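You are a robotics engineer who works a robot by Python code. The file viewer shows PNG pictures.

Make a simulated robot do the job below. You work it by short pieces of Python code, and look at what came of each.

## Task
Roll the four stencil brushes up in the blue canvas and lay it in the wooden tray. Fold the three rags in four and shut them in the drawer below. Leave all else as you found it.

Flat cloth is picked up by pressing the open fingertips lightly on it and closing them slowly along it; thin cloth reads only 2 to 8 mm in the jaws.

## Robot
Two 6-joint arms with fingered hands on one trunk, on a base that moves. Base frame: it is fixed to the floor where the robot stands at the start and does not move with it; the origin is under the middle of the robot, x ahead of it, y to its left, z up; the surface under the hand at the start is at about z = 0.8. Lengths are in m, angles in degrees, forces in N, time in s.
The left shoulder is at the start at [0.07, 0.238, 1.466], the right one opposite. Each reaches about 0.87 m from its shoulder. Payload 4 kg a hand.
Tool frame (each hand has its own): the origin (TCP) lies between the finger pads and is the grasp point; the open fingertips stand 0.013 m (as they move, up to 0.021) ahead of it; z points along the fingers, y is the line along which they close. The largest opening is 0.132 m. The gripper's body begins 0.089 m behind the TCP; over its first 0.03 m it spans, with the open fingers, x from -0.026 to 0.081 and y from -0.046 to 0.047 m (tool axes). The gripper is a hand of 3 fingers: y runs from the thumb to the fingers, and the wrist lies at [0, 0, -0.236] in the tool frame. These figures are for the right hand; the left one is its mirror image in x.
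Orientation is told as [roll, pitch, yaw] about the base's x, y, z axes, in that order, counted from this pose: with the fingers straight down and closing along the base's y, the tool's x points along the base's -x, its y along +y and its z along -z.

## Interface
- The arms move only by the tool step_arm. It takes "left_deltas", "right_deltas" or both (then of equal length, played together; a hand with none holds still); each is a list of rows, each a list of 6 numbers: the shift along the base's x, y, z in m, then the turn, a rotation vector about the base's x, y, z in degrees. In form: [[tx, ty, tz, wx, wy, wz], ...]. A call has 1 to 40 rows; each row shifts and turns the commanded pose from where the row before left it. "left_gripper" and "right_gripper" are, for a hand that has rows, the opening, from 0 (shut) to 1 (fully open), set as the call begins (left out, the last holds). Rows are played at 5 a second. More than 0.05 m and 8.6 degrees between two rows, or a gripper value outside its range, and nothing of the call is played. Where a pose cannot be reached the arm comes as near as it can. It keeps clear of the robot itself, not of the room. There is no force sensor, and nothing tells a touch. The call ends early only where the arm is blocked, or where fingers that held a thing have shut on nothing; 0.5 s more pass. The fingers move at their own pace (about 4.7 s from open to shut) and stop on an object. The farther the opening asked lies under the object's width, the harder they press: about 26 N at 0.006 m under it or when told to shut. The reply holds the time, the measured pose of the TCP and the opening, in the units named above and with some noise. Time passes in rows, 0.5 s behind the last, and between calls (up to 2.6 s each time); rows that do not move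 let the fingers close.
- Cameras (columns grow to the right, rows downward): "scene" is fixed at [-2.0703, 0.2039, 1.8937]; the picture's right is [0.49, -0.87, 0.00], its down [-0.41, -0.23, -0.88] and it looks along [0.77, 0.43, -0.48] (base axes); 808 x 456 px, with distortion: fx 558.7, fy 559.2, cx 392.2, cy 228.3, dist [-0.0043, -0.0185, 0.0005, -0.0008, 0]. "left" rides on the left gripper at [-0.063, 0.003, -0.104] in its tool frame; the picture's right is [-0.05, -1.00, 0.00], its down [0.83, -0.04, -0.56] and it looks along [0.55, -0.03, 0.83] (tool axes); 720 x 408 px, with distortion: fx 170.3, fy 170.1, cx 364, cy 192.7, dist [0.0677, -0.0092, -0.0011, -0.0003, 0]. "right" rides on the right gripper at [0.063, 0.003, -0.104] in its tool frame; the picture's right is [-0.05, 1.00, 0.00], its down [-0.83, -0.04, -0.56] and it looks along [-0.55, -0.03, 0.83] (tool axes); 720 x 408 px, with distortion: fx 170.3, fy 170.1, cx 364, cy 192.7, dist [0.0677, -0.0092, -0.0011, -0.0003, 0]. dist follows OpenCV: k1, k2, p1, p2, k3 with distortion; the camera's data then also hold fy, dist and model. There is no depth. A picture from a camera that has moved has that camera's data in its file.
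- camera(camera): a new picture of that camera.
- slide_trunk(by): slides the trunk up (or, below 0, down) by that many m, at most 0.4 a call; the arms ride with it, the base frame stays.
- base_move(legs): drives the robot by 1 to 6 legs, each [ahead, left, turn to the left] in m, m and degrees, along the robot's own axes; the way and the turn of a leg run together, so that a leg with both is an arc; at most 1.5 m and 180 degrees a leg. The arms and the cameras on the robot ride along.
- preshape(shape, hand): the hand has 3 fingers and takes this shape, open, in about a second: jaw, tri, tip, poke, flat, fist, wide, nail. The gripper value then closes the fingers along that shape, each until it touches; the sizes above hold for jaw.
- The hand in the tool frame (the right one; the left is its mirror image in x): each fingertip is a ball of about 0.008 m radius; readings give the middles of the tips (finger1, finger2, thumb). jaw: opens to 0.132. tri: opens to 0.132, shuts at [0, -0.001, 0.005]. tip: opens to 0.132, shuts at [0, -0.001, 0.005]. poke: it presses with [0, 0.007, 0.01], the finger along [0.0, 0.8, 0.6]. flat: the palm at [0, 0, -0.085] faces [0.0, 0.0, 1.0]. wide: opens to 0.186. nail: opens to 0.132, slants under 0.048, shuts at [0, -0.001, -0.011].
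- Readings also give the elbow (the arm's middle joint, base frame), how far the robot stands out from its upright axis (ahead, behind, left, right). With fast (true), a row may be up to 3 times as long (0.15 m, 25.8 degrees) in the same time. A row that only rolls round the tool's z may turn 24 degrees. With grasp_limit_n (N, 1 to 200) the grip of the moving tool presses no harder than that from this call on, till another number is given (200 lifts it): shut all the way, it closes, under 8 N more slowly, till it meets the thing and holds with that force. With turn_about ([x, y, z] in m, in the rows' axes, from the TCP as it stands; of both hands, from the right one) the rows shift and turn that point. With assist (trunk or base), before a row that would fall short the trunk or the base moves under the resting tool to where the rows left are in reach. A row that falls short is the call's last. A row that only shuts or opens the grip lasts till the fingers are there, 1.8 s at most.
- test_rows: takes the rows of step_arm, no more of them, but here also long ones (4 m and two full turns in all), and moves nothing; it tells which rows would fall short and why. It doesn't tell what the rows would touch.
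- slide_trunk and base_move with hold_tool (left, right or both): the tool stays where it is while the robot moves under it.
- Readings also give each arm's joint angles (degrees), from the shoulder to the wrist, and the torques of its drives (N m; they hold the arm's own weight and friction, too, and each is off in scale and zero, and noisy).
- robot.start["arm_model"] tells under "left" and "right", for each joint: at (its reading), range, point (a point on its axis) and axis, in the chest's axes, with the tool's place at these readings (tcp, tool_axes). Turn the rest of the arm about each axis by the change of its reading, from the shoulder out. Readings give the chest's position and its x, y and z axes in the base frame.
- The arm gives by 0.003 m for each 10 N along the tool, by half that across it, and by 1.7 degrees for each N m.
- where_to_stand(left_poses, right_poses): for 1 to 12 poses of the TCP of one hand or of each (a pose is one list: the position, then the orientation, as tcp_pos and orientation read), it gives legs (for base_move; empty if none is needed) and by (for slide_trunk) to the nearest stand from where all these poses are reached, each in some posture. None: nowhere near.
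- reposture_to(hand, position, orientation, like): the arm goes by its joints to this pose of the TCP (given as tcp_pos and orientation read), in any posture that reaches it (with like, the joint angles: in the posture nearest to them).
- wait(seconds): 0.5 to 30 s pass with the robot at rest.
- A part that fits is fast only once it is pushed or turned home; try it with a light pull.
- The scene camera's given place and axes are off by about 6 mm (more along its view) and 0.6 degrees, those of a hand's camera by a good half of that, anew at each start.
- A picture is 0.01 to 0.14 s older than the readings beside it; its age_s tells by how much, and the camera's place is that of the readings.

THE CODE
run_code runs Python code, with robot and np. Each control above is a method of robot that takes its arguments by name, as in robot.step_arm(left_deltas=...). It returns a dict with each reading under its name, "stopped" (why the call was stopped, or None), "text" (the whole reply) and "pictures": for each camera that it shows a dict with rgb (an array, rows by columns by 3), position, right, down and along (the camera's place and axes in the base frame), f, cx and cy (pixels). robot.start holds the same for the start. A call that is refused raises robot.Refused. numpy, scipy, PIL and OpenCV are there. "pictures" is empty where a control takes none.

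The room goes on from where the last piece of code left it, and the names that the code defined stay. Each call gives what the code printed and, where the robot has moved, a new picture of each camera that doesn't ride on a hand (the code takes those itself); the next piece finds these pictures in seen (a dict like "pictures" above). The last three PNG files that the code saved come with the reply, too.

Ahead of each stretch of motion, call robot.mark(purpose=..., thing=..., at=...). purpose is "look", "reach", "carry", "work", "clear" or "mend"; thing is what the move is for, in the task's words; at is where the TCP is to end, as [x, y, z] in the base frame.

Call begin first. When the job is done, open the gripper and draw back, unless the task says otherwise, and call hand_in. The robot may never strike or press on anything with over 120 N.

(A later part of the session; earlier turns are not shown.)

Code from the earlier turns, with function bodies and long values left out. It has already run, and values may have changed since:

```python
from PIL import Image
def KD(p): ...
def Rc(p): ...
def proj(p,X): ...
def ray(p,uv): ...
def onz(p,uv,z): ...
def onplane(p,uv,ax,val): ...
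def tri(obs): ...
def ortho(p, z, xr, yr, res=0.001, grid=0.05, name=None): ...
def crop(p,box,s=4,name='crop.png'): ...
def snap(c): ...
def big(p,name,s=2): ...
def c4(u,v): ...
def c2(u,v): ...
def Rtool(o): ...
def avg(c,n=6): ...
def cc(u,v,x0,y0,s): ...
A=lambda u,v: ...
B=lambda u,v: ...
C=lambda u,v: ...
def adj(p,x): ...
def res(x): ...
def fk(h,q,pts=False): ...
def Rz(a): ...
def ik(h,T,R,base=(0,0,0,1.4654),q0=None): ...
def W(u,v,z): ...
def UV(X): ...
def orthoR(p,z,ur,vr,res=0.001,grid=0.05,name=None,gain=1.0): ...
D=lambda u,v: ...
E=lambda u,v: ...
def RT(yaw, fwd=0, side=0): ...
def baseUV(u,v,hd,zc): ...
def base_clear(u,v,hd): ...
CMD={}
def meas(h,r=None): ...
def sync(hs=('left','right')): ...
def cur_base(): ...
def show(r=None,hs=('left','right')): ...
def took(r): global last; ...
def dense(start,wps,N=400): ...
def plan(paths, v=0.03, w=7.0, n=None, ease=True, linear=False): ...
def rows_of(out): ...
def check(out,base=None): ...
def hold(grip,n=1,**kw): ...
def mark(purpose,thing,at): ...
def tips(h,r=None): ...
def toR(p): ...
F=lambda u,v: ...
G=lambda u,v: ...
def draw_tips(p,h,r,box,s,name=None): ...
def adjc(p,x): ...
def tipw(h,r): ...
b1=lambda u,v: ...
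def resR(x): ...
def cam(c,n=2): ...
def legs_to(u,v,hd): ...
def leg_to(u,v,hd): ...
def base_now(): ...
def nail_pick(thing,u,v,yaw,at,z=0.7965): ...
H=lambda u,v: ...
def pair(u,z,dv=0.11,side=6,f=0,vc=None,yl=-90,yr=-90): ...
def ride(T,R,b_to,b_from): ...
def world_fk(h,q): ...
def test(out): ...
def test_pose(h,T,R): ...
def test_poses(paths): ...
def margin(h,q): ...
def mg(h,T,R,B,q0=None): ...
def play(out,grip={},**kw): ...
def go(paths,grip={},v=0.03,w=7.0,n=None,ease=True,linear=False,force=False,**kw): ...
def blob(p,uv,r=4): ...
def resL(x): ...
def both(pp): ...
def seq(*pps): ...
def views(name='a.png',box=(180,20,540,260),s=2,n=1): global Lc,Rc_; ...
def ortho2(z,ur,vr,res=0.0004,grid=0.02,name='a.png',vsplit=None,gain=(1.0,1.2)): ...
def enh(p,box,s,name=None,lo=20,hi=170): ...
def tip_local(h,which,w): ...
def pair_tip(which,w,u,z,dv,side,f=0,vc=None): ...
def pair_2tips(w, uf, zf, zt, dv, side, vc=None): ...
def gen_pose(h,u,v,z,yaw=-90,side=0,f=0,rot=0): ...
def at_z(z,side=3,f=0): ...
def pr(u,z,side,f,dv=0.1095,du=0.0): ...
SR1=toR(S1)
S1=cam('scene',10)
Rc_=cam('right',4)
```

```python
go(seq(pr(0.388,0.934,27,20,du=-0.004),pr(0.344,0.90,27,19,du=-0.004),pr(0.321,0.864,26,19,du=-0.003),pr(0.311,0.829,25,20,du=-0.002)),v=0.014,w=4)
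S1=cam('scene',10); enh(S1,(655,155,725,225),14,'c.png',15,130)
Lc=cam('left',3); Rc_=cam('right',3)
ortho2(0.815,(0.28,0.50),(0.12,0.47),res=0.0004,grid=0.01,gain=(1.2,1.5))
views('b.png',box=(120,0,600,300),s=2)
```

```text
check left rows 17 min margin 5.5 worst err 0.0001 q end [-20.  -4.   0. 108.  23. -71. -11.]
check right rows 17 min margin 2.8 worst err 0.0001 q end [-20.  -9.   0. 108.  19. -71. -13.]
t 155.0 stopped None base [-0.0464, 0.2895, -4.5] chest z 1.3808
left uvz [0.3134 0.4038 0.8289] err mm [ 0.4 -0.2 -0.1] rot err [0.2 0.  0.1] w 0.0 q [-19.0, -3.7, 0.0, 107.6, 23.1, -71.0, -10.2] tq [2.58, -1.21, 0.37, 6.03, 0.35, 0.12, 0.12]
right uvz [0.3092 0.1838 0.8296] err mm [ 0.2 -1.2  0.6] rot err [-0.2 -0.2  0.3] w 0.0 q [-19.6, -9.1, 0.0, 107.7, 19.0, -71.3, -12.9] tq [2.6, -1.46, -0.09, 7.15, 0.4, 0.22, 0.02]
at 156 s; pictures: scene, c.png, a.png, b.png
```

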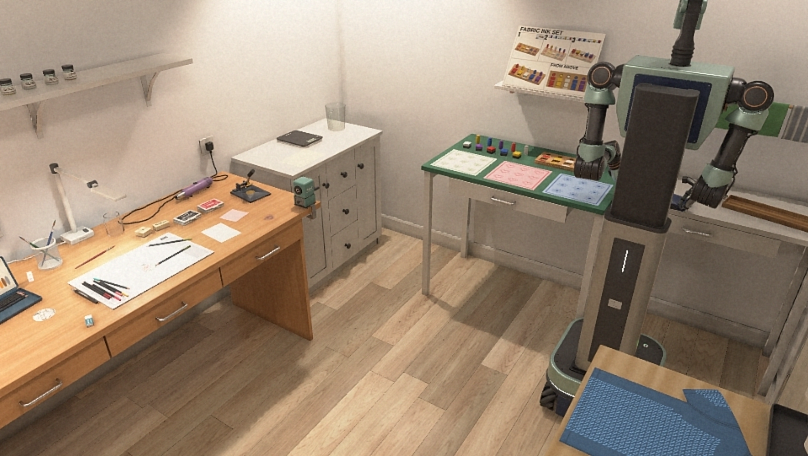

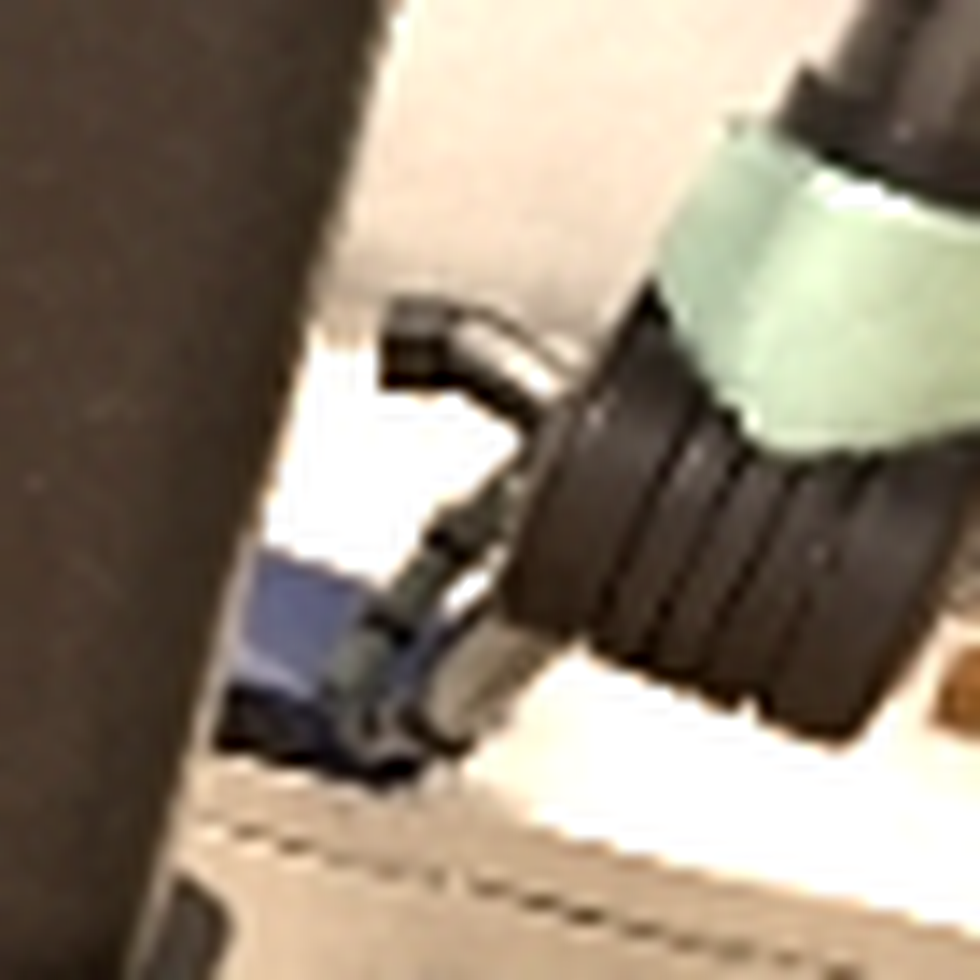

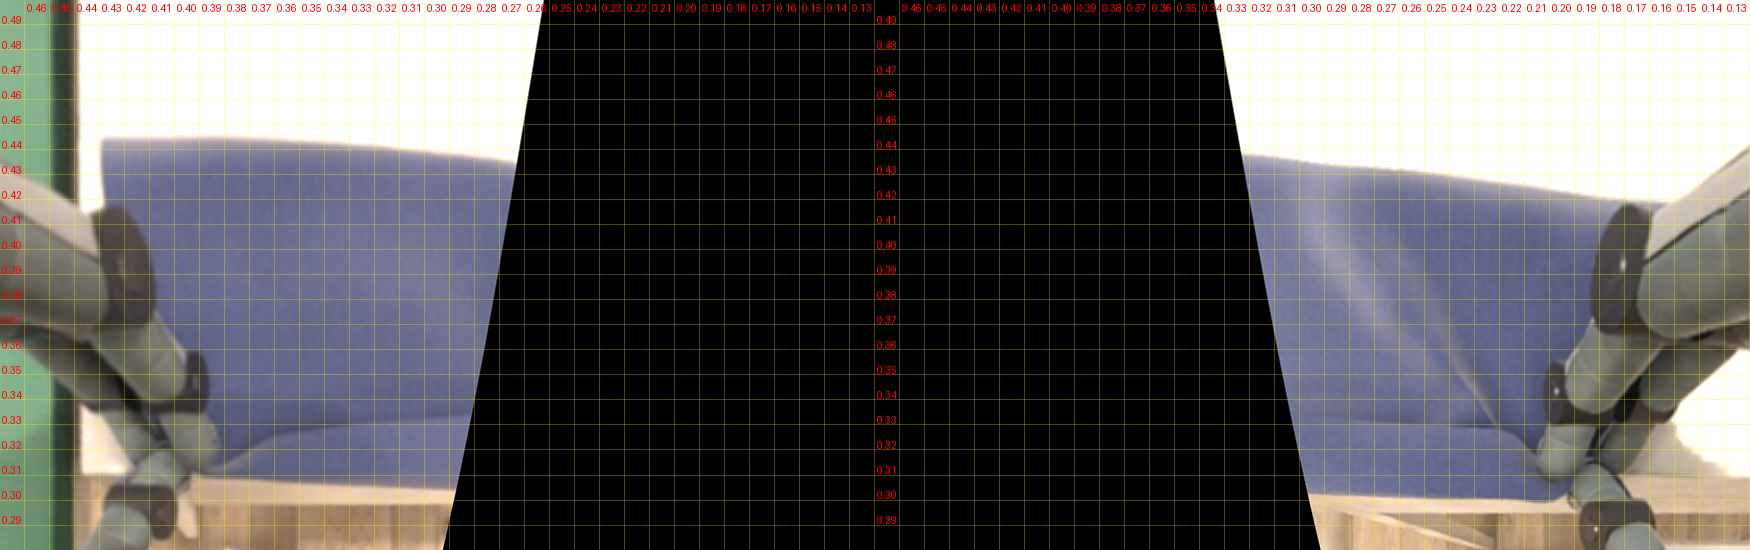

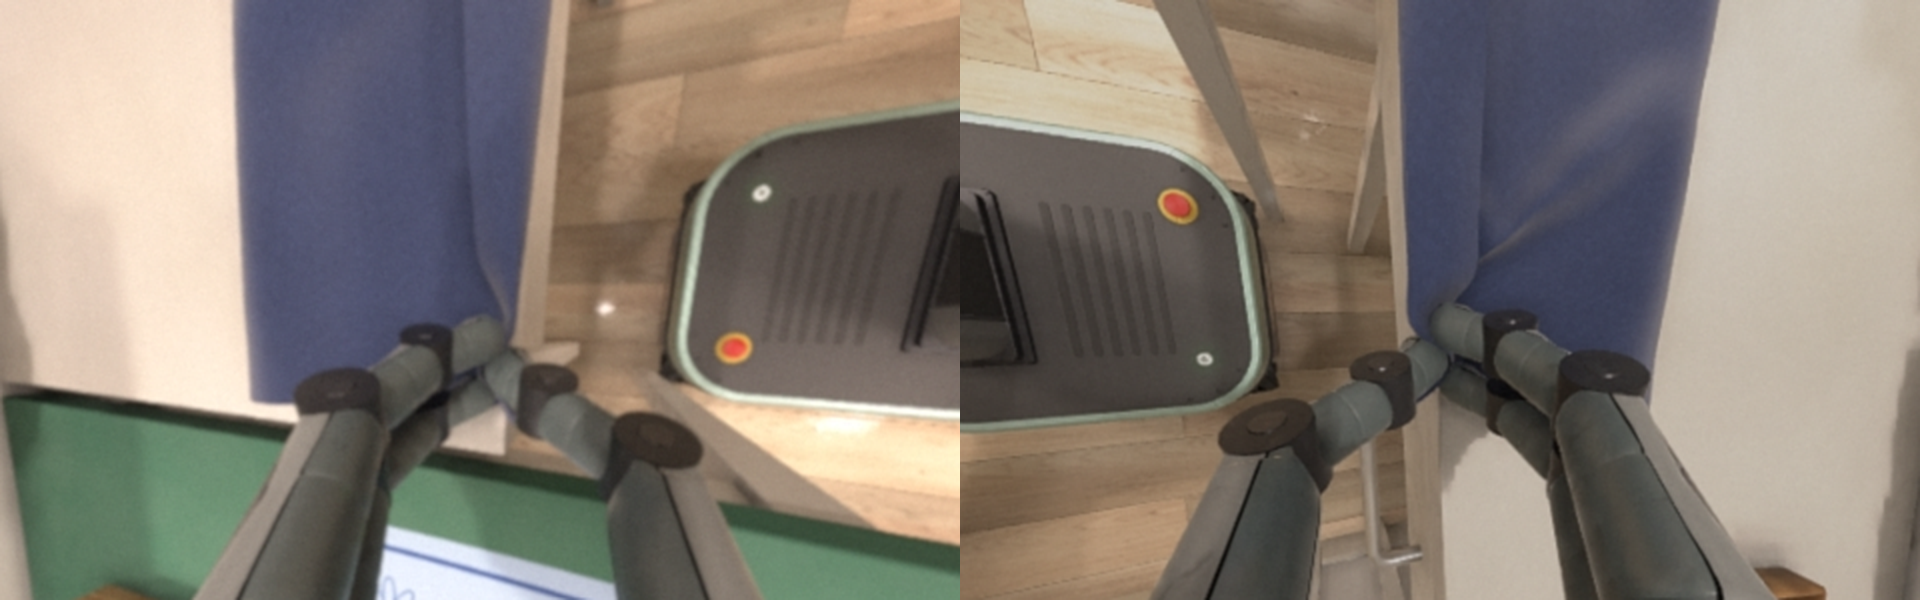

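```python
import inspect
show()
```

```text
t 155.0 stopped None base [-0.0464, 0.2895, -4.5] chest z 1.3808
left uvz [0.3134 0.4038 0.8289] err mm [ 0.4 -0.2 -0.1] rot err [0.2 0.  0.1] w 0.0 q [-19.0, -3.7, 0.0, 107.6, 23.1, -71.0, -10.2] tq [2.58, -1.21, 0.37, 6.03, 0.35, 0.12, 0.12]
right uvz [0.3092 0.1838 0.8296] err mm [ 0.2 -1.2  0.6] rot err [-0.2 -0.2  0.3] w 0.0 q [-19.6, -9.1, 0.0, 107.7, 19.0, -71.3, -12.9] tq [2.6, -1.46, -0.09, 7.15, 0.4, 0.22, 0.02]
at 156 s; pictures: none, as the robot has not moved
```

```python
views('a.png',box=(120,0,600,330),s=2,n=2)
ortho2(0.815,(0.26,0.56),(0.12,0.47),res=0.0005,name='b.png')
S=cam('scene',1); Image.fromarray(S['rgb']).resize((1616,912),Image.LANCZOS).save('c.png')
```

```text
at 156 s; pictures: a.png, b.png, c.png
```

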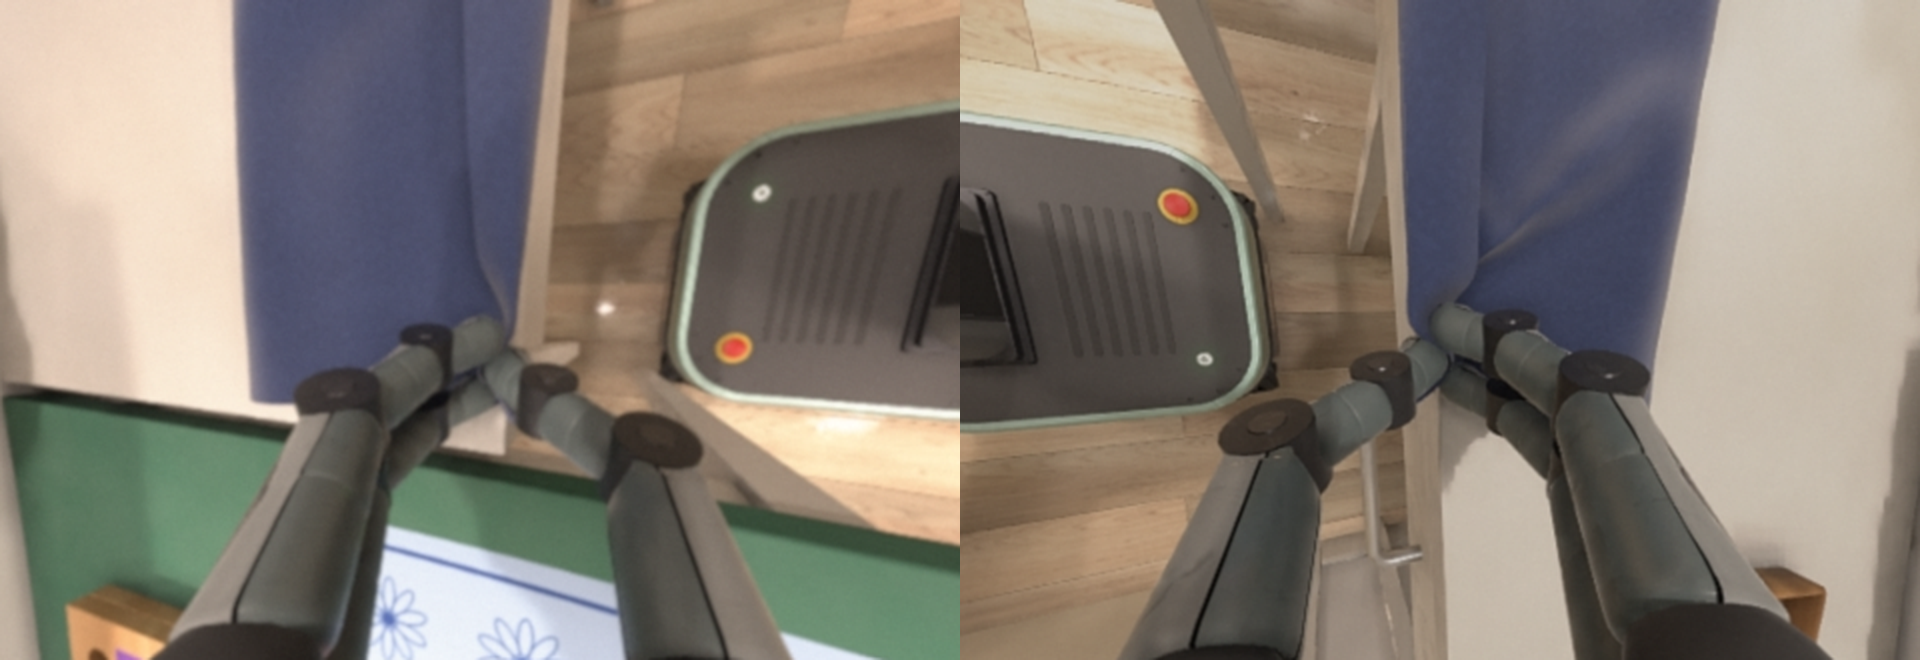

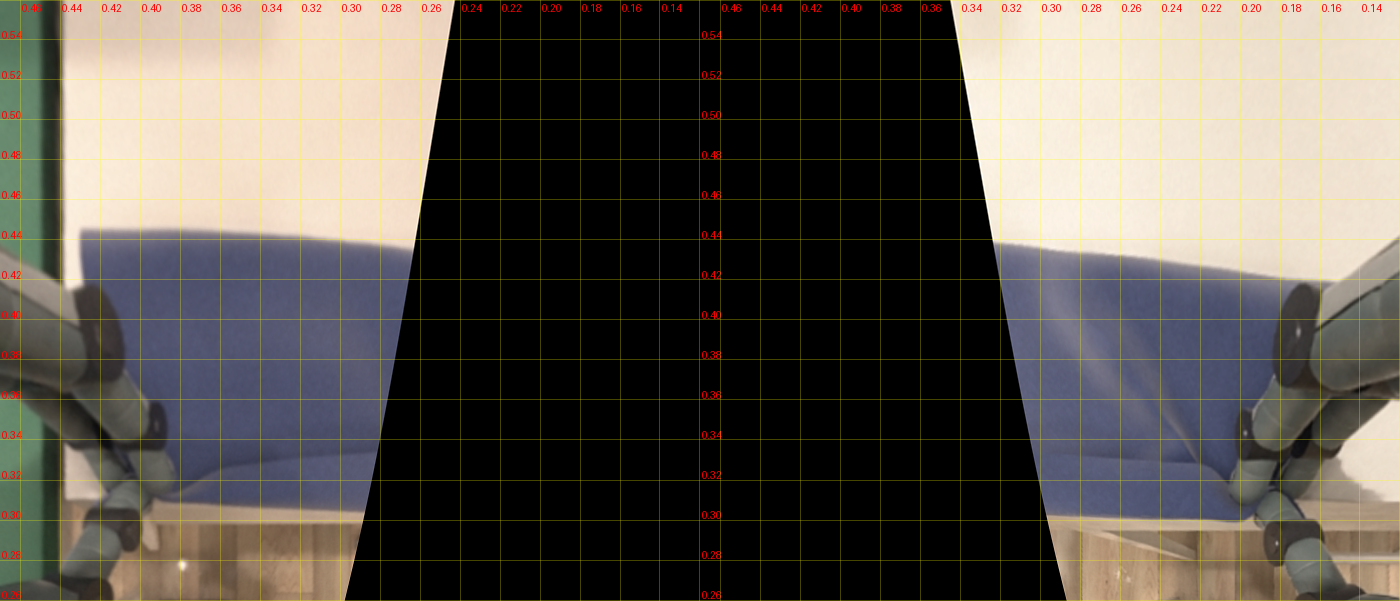

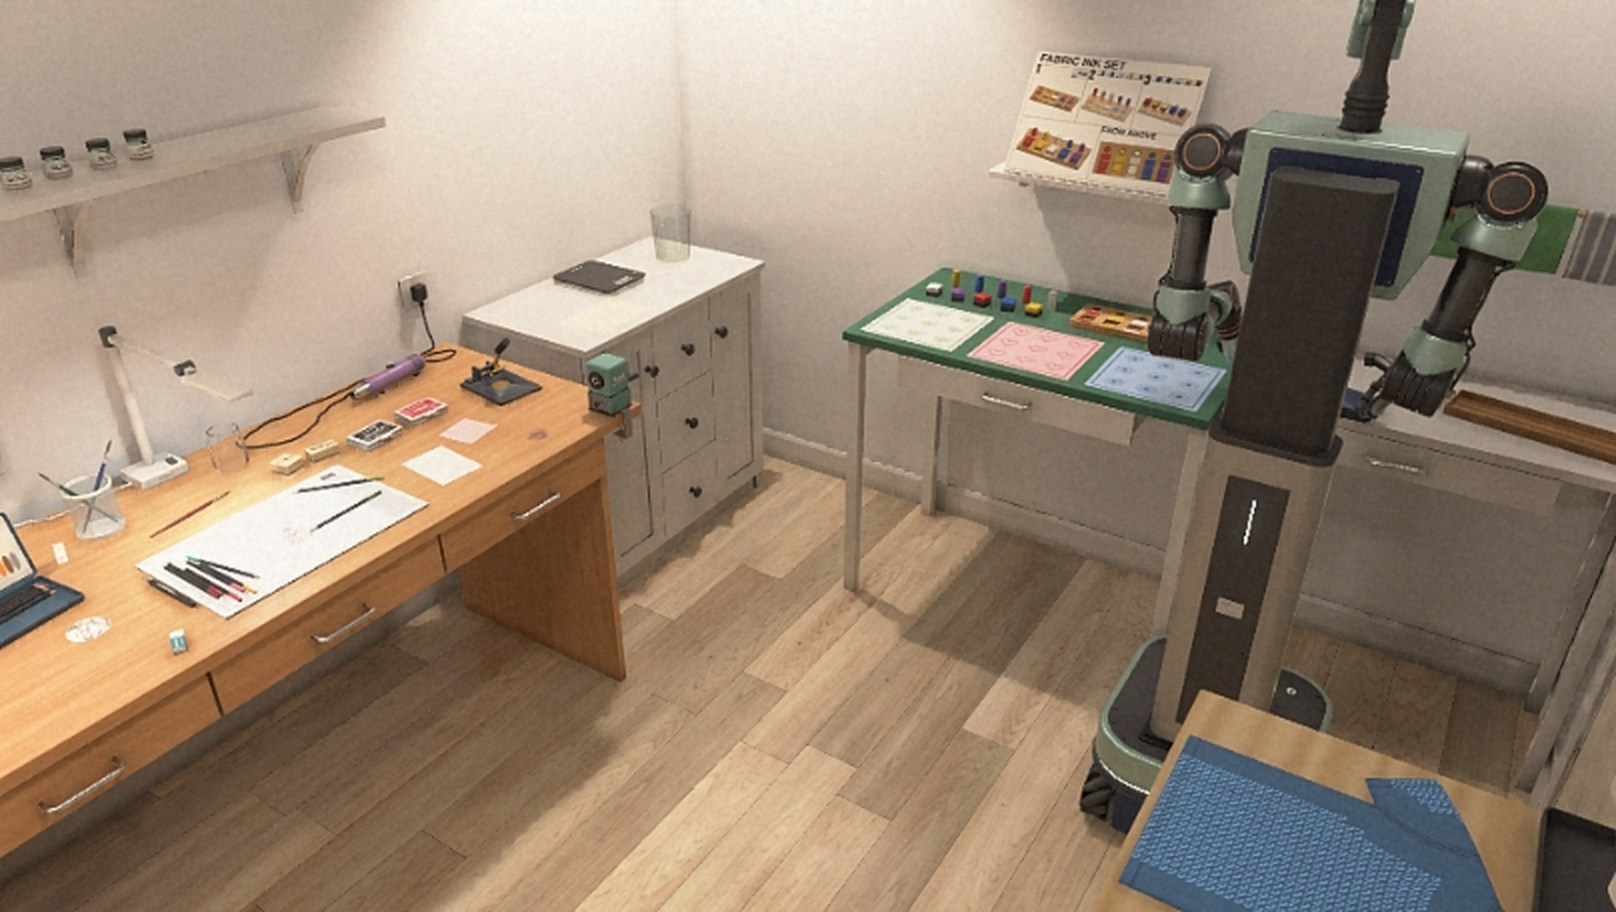

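```python
Th,Rh=CMD['right']; Th=Th+[0,0,0.085]
for s in np.linspace(0,1,6):
    b=(-0.068+s*0.028,0.285-s*0.125,40*s)
    print(np.round(b,3), mg('right',Th,Rh,baseUV(*b,1.466)), round(base_clear(*b),3))
B=baseUV(-0.04,0.16,40,1.466)
for nm,(u,v,z,rot) in dict(pre=(0.40,0.2945,0.88,-5),grip=(0.40,0.2945,0.80,-5),lift=(0.40,0.2945,0.93,-5),mid=(0.45,0.08,0.93,-8),tray0=(0.50,-0.145,0.92,-11.5),tray=(0.468,-0.138,0.805,-11.5)).items():
    print(nm, mg('right',*gen_pose('right',u,v,z,rot=rot),B))
print(leg_to(-0.04,0.16,40))
```

```text
[-0.068  0.285  0.   ] 3.0 0.028
[-0.062  0.26   8.   ] 5.8 0.04
[-0.057  0.235 16.   ] 7.8 0.057
[-0.051  0.21  24.   ] 9.2 0.077
[-0.046  0.185 32.   ] 9.8 0.1
[-0.04  0.16 40.  ] 9.8 0.124
pre 2.1
grip 4.2
lift 0.5
mid 27.5
tray0 -99
tray 35.4
[-0.016651798378810756, -0.12990025079577439, 40.2]
at 156 s; pictures: none, as the robot has not moved
```

```python
poses=dict(pre=(0.40,0.2945,0.88,-5),grip=(0.40,0.2945,0.80,-5),lift=(0.40,0.2945,0.92,-5),tray0=(0.505,-0.145,0.90,-11.5),tray=(0.468,-0.138,0.805,-11.5),out=(0.468,-0.138,0.90,-11.5))
res=[]
for zc in (1.381,1.42,1.466):
  for u in (-0.06,-0.03,0.0,0.02):
    for v in (0.14,0.17,0.20,0.23):
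      for hd in (25,32,40,48):
        if base_clear(u,v,hd)<0.05: continue
        B=baseUV(u,v,hd,zc)
        m=[mg('right',*gen_pose('right',a,b,c,rot=r),B) for a,b,c,r in poses.values()]
        res.append((min(m),zc,u,v,hd,round(base_clear(u,v,hd),3),m))
res.sort(key=lambda x:-x[0])
for r in res[:12]: print(r)
```

```text
(np.float64(6.2), 1.466, -0.06, 0.2, 40, np.float64(0.114), [np.float64(8.9), np.float64(9.5), np.float64(8.5), np.float64(20.1), np.float64(37.6), np.float64(6.2)])
(np.float64(4.7), 1.466, -0.06, 0.17, 40, np.float64(0.133), [np.float64(5.5), np.float64(6.8), np.float64(4.7), np.float64(24.1), np.float64(39.0), np.float64(12.6)])
(np.float64(2.6), 1.466, -0.06, 0.23, 32, np.float64(0.088), [np.float64(3.6), np.float64(5.4), np.float64(2.6), np.float64(42.0), np.float64(50.6), np.float64(30.5)])
(np.float64(1.5), 1.466, -0.06, 0.14, 40, np.float64(0.152), [np.float64(2.6), np.float64(4.4), np.float64(1.5), np.float64(28.7), np.float64(40.8), np.float64(19.3)])
(np.float64(0.8), 1.466, -0.06, 0.23, 40, np.float64(0.094), [np.float64(12.7), np.float64(12.5), np.float64(12.9), np.float64(17.4), np.float64(37.0), np.float64(0.8)])
(np.float64(0.6), 1.466, -0.03, 0.17, 40, np.float64(0.11), [np.float64(1.9), np.float64(4.1), np.float64(0.6), np.float64(13.7), np.float64(32.8), np.float64(1.0)])
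(np.float64(-1.1), 1.466, -0.06, 0.2, 32, np.float64(0.104), [np.float64(0.3), np.float64(2.7), np.float64(-1.1), np.float64(44.1), np.float64(51.1), np.float64(33.8)])
(np.float64(-1.3), 1.466, -0.03, 0.23, 32, np.float64(0.063), [np.float64(0.3), np.float64(2.9), np.float64(-1.3), np.float64(32.1), np.float64(43.3), np.float64(20.6)])
(np.float64(-2.6), 1.466, -0.03, 0.14, 40, np.float64(0.129), [np.float64(-1.0), np.float64(1.7), np.float64(-2.6), np.float64(19.8), np.float64(35.0), np.float64(10.8)])
(np.float64(-2.9), 1.42, -0.06, 0.2, 32, np.float64(0.104), [np.float64(-1.3), np.float64(1.4), np.float64(-2.9), np.float64(33.5), np.float64(43.2), np.float64(10.8)])
(np.float64(-4.2), 1.466, -0.06, 0.17, 32, np.float64(0.12), [np.float64(-2.6), np.float64(0.3), np.float64(-4.2), np.float64(46.7), np.float64(51.5), np.float64(37.5)])
(np.float64(-5.0), 1.466, -0.03, 0.2, 32, np.float64(0.079), [np.float64(-3.1), np.float64(0.2), np.float64(-5.0), np.float64(35.1), np.float64(44.2), np.float64(25.1)])
at 156 s; pictures: none, as the robot has not moved
```

```python
res=[]
for zc in (1.466,1.50):
  for u in (-0.14,-0.11,-0.08):
    for v in (0.15,0.18,0.21,0.24):
      for hd in (28,33,38,43):
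        if base_clear(u,v,hd)<0.05: continue
        B=baseUV(u,v,hd,zc)
        m=[float(mg('right',*gen_pose('right',a,b,c,rot=r),B)) for a,b,c,r in poses.values()]
        res.append((min(m),zc,u,v,hd,float(round(base_clear(u,v,hd),3)),m))
res.sort(key=lambda x:-x[0])
for r in res[:12]: print(r)
print(UV(np.array([-0.63,-0.17,0])),UV(np.array([-0.63,0.33,0])))
```

```text
(20.2, 1.466, -0.14, 0.24, 43, 0.147, [25.0, 22.2, 20.2, 42.8, 27.6, 26.0])
(19.4, 1.5, -0.11, 0.24, 43, 0.125, [21.6, 19.4, 23.0, 41.0, 19.7, 27.5])
(19.2, 1.466, -0.14, 0.21, 43, 0.167, [21.2, 19.2, 19.8, 42.1, 37.5, 27.0])
(17.4, 1.5, -0.08, 0.24, 43, 0.103, [19.1, 17.4, 20.2, 29.9, 37.1, 18.1])
(17.3, 1.466, -0.14, 0.24, 38, 0.15, [18.7, 17.3, 19.5, 48.5, 26.8, 40.5])
(16.7, 1.5, -0.11, 0.21, 43, 0.145, [18.1, 16.7, 18.9, 40.5, 32.7, 28.3])
(16.5, 1.466, -0.14, 0.18, 43, 0.188, [17.7, 16.5, 18.3, 43.0, 44.0, 29.4])
(16.2, 1.5, -0.14, 0.18, 43, 0.188, [17.2, 16.2, 17.8, 50.8, 24.2, 39.3])
(15.4, 1.466, -0.11, 0.24, 38, 0.127, [16.4, 15.4, 17.0, 43.2, 42.0, 28.9])
(15.1, 1.5, -0.11, 0.24, 38, 0.127, [16.0, 15.1, 16.5, 49.4, 19.2, 39.1])
(14.7, 1.466, -0.11, 0.21, 43, 0.145, [18.7, 17.2, 18.6, 29.5, 45.6, 14.7])
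(14.6, 1.5, -0.08, 0.21, 43, 0.123, [15.4, 14.6, 15.9, 30.3, 44.5, 19.5])
[-0.6155 -0.2168  0.    ] [-0.653   0.2818  0.    ]
at 156 s; pictures: none, as the robot has not moved
```

```python
mark('clear','blue canvas',W(0.305,0.18,0.87))
hold({'left':0.032,'right':0.032},n=4)
go({'left':[gen_pose('left',0.305,0.425,0.87,side=20,f=12)],'right':[gen_pose('right',0.305,0.170,0.87,side=20,f=12)]},v=0.015)
views('a.png',box=(120,0,600,330),s=2,n=2)
ortho2(0.812,(0.26,0.56),(0.12,0.47),res=0.0005,name='b.png')
```

```text
t 157.1 stopped None base [-0.0464, 0.2895, -4.5] chest z 1.3808
left uvz [0.3135 0.4039 0.8291] err mm [ 0.5 -0.1  0.1] rot err [0.2 0.  0.1] w 0.0325 q [-19.0, -3.7, 0.0, 107.6, 23.1, -71.1, -10.1] tq [2.68, -0.77, 0.31, 5.8, 0.46, 0.16, 0.1]
right uvz [0.3091 0.1837 0.8297] err mm [ 0.1 -1.3  0.7] rot err [-0.2 -0.1  0.3] w 0.0322 q [-19.6, -9.1, 0.0, 107.7, 19.0, -71.3, -12.9] tq [3.02, -1.75, -0.12, 6.8, 0.41, 0.23, 0.04]
check left rows 6 min margin 5.2 worst err 0.0001 q end [-16.  -4.   0. 116.  16. -88.  -2.]
check right rows 6 min margin 0.2 worst err 0.0001 q end [-16. -12.   0. 115.  10. -88.  -6.]
t 158.7 stopped None base [-0.0464, 0.2895, -4.5] chest z 1.3808
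left uvz [0.3057 0.4253 0.8704] err mm [0.7 0.3 0.4] rot err [ 0.  -0.1 -0.2] w 0.0325 q [-15.7, -3.6, 0.0, 115.4, 16.8, -88.2, -2.3] tq [3.33, -0.18, 0.35, 5.92, 0.47, 0.03, 0.13]
right uvz [0.3046 0.1679 0.8644] err mm [-0.4 -2.1 -5.6] rot err [ 0.  -1.   0.3] w 0.0322 q [-16.6, -11.2, 0.0, 114.2, 10.3, -86.3, -6.8] tq [7.53, -14.11, -0.19, 6.67, 0.32, 0.14, -0.01]
at 159 s; pictures: scene, a.png, b.png
```

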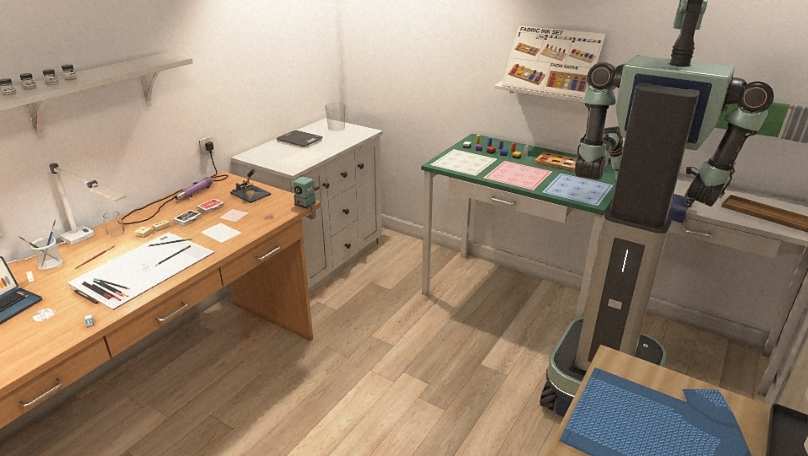

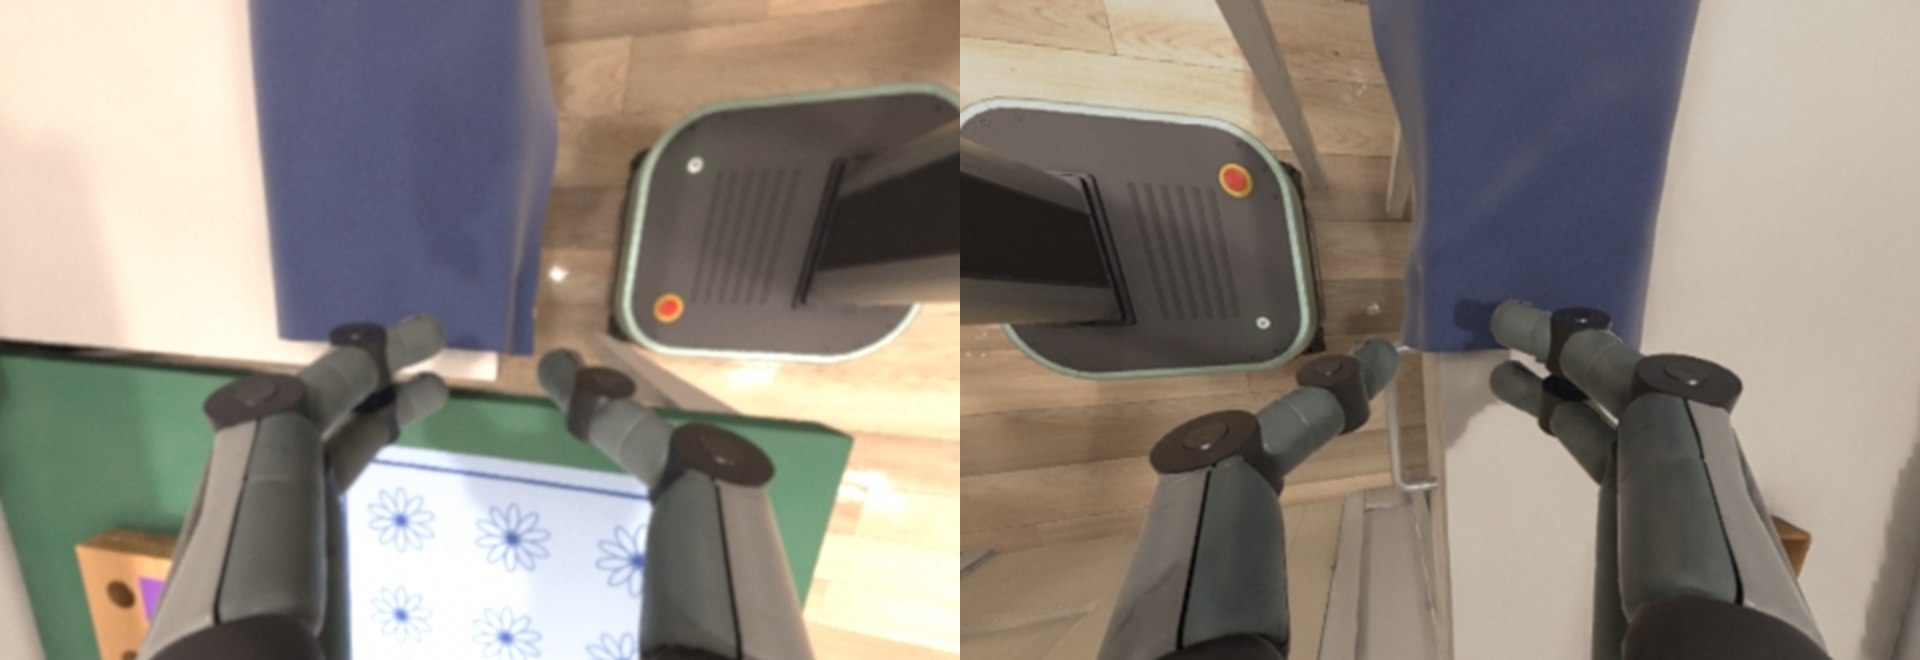

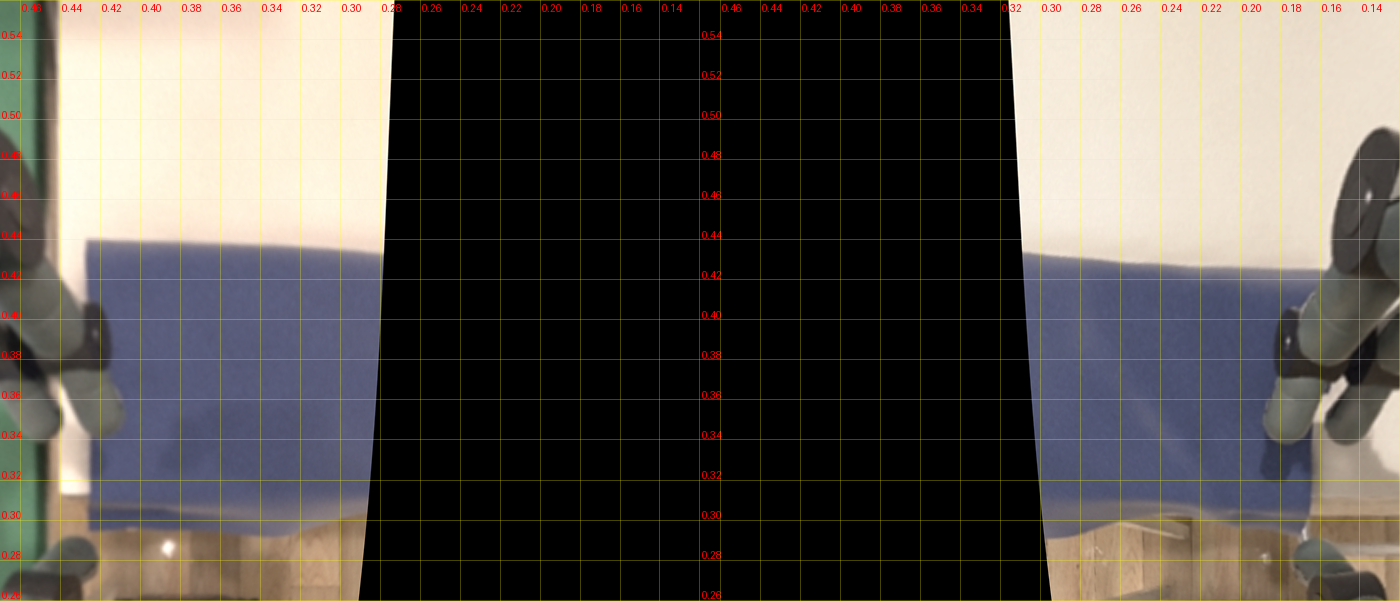

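```python
pR=gen_pose('right',0.335,0.150,0.885,side=20,f=10); pL=gen_pose('left',0.32,0.52,0.90,side=5,f=3)
print(mg('right',*pR,cur_base()),mg('left',*pL,cur_base()))
go({'left':[pL],'right':[pR]},v=0.035)
Th,Rh=CMD['right']; Th=Th+[0,0,0.085]
for s in np.linspace(0,1,6):
    b=(-0.068-s*0.062,0.285-s*0.05,43*s)
    print(np.round(b,3), mg('right',Th,Rh,baseUV(*b,1.466)), round(base_clear(*b),3))
```

```text
5.9 9.3
check left rows 5 min margin 6.2 worst err 0.0000 q end [  -6.    5.    0.  115.   11. -106.    4.]
check right rows 5 min margin 0.8 worst err 0.0000 q end [ -9.  -6.   0. 112.  15. -94.  -1.]
t 160.8 stopped None base [-0.0464, 0.2895, -4.5] chest z 1.3808
left uvz [0.3197 0.5208 0.9003] err mm [-0.3  0.8  0.3] rot err [-0.   0.2 -0.1] w 0.0325 q [-5.6, 5.8, 0.0, 114.9, 11.1, -106.0, 4.1] tq [6.27, 1.22, 0.34, 5.19, 0.11, -0.07, 0.03]
right uvz [0.3356 0.1503 0.881 ] err mm [ 0.6  0.3 -4. ] rot err [ 0.2 -0.9  0.3] w 0.0322 q [-9.1, -6.0, 0.0, 111.5, 14.7, -92.2, -2.0] tq [6.14, -1.61, -0.19, 6.31, 0.31, 0.12, 0.04]
[-0.068  0.285  0.   ] 6.2 0.028
[-0.08   0.275  8.6  ] 17.6 0.05
[-0.093  0.265 17.2  ] 25.0 0.08
[-0.105  0.255 25.8  ] 22.5 0.108
[-0.118  0.245 34.4  ] 20.7 0.13
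[-0.13   0.235 43.   ] -99 0.143
at 161 s; pictures: scene
```

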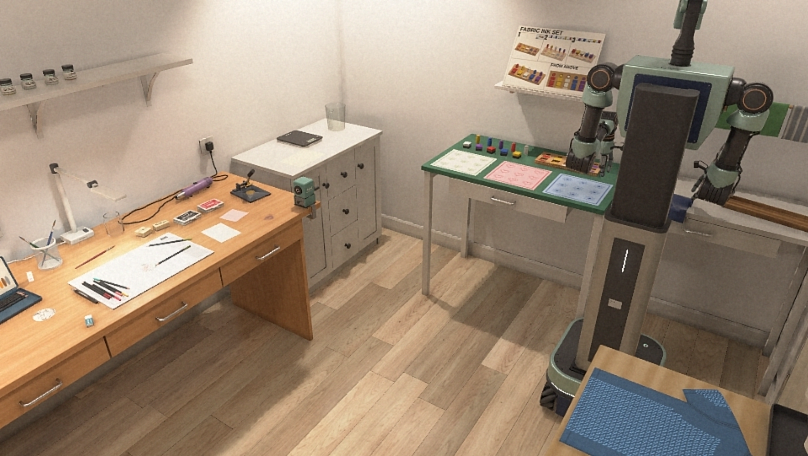

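```python
mark('reach','rolled blue canvas',W(0.40,0.2945,0.80))
r=took(robot.slide_trunk(by=0.085)); sync()
r=took(robot.base_move(legs=[leg_to(-0.13,0.235,43)])); sync(); show()
print(r['stopped'], base_now())
views('a.png',box=(0,0,720,408),s=1.3,n=1) if False else None
Rc_=cam('right',2); Image.fromarray(Rc_['rgb']).resize((1440,816),Image.LANCZOS).save('a.png')
orthoR(Rc_,0.812,(0.26,0.56),(0.10,0.48),0.0005,0.02,'b.png',1.1)
```

```text
t 165.0 stopped None base [-0.1148, 0.2399, 38.5] chest z 1.4651
left uvz [-0.0093  0.6737  0.9849] err mm [0. 0. 0.] rot err [0. 0. 0.] w 0.0325 q [-5.4, 5.8, 0.0, 114.8, 11.1, -106.0, 4.1] tq [5.24, 1.35, 0.31, 5.67, 0.12, -0.08, 0.08]
right uvz [0.2549 0.4136 0.9658] err mm [0. 0. 0.] rot err [0. 0. 0.] w 0.0322 q [-9.0, -6.0, 0.0, 111.5, 14.7, -92.3, -2.0] tq [5.18, -0.9, -0.12, 7.06, 0.38, 0.17, 0.01]
None [-0.1325  0.2306 42.8   ]
at 165 s; pictures: scene, a.png, b.png
```

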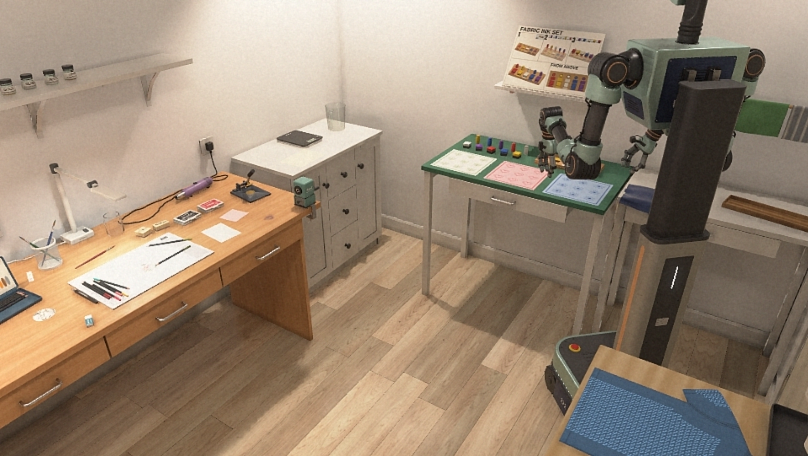

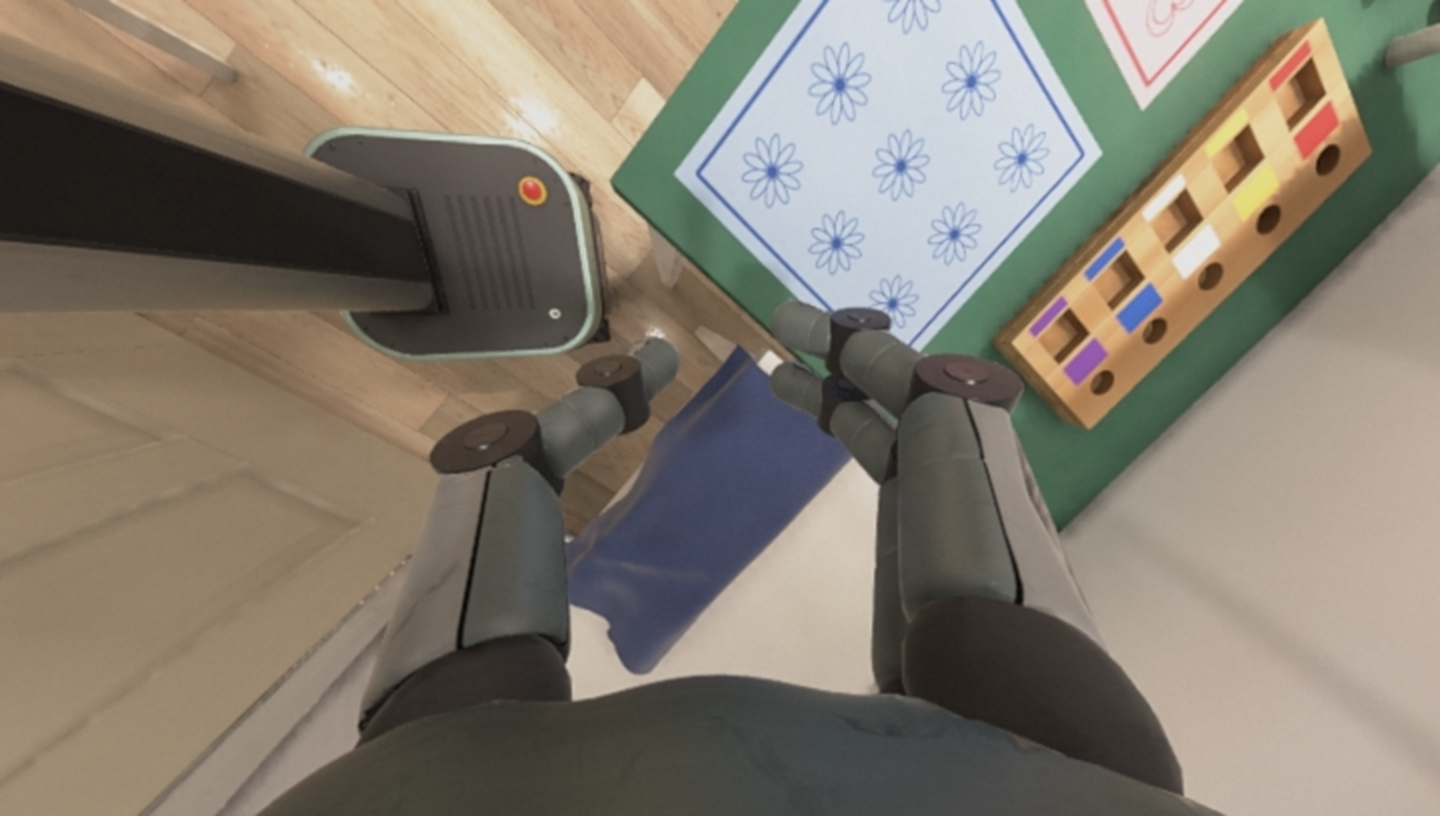

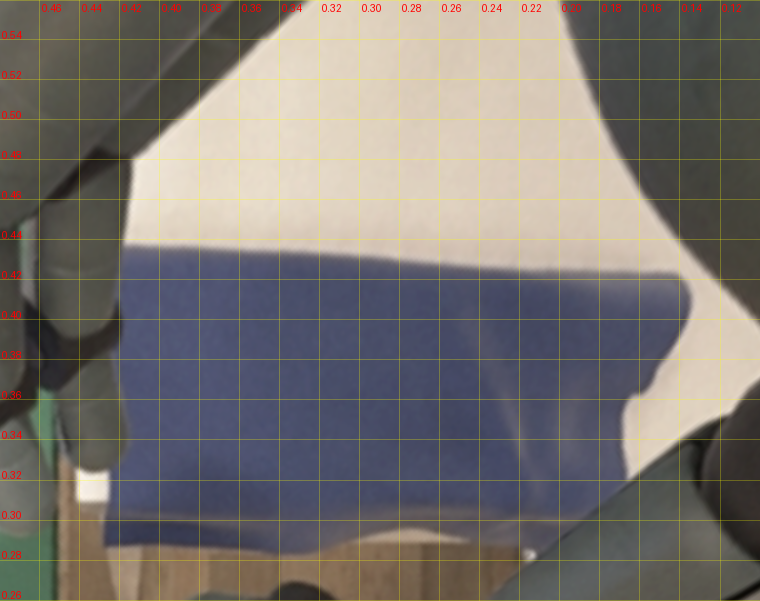

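```python
Lc=cam('left',3); Image.fromarray(Lc['rgb']).resize((1440,816),Image.LANCZOS).save('a.png')
S=cam('scene',4); crop(S,(600,160,700,250),10,'b.png'); crop(S,(410,120,650,260),6,'c.png')
Lc_s=Lc; Rc_s=Rc_; S_s=S
```

```text
at 165 s; pictures: a.png, b.png, c.png
```

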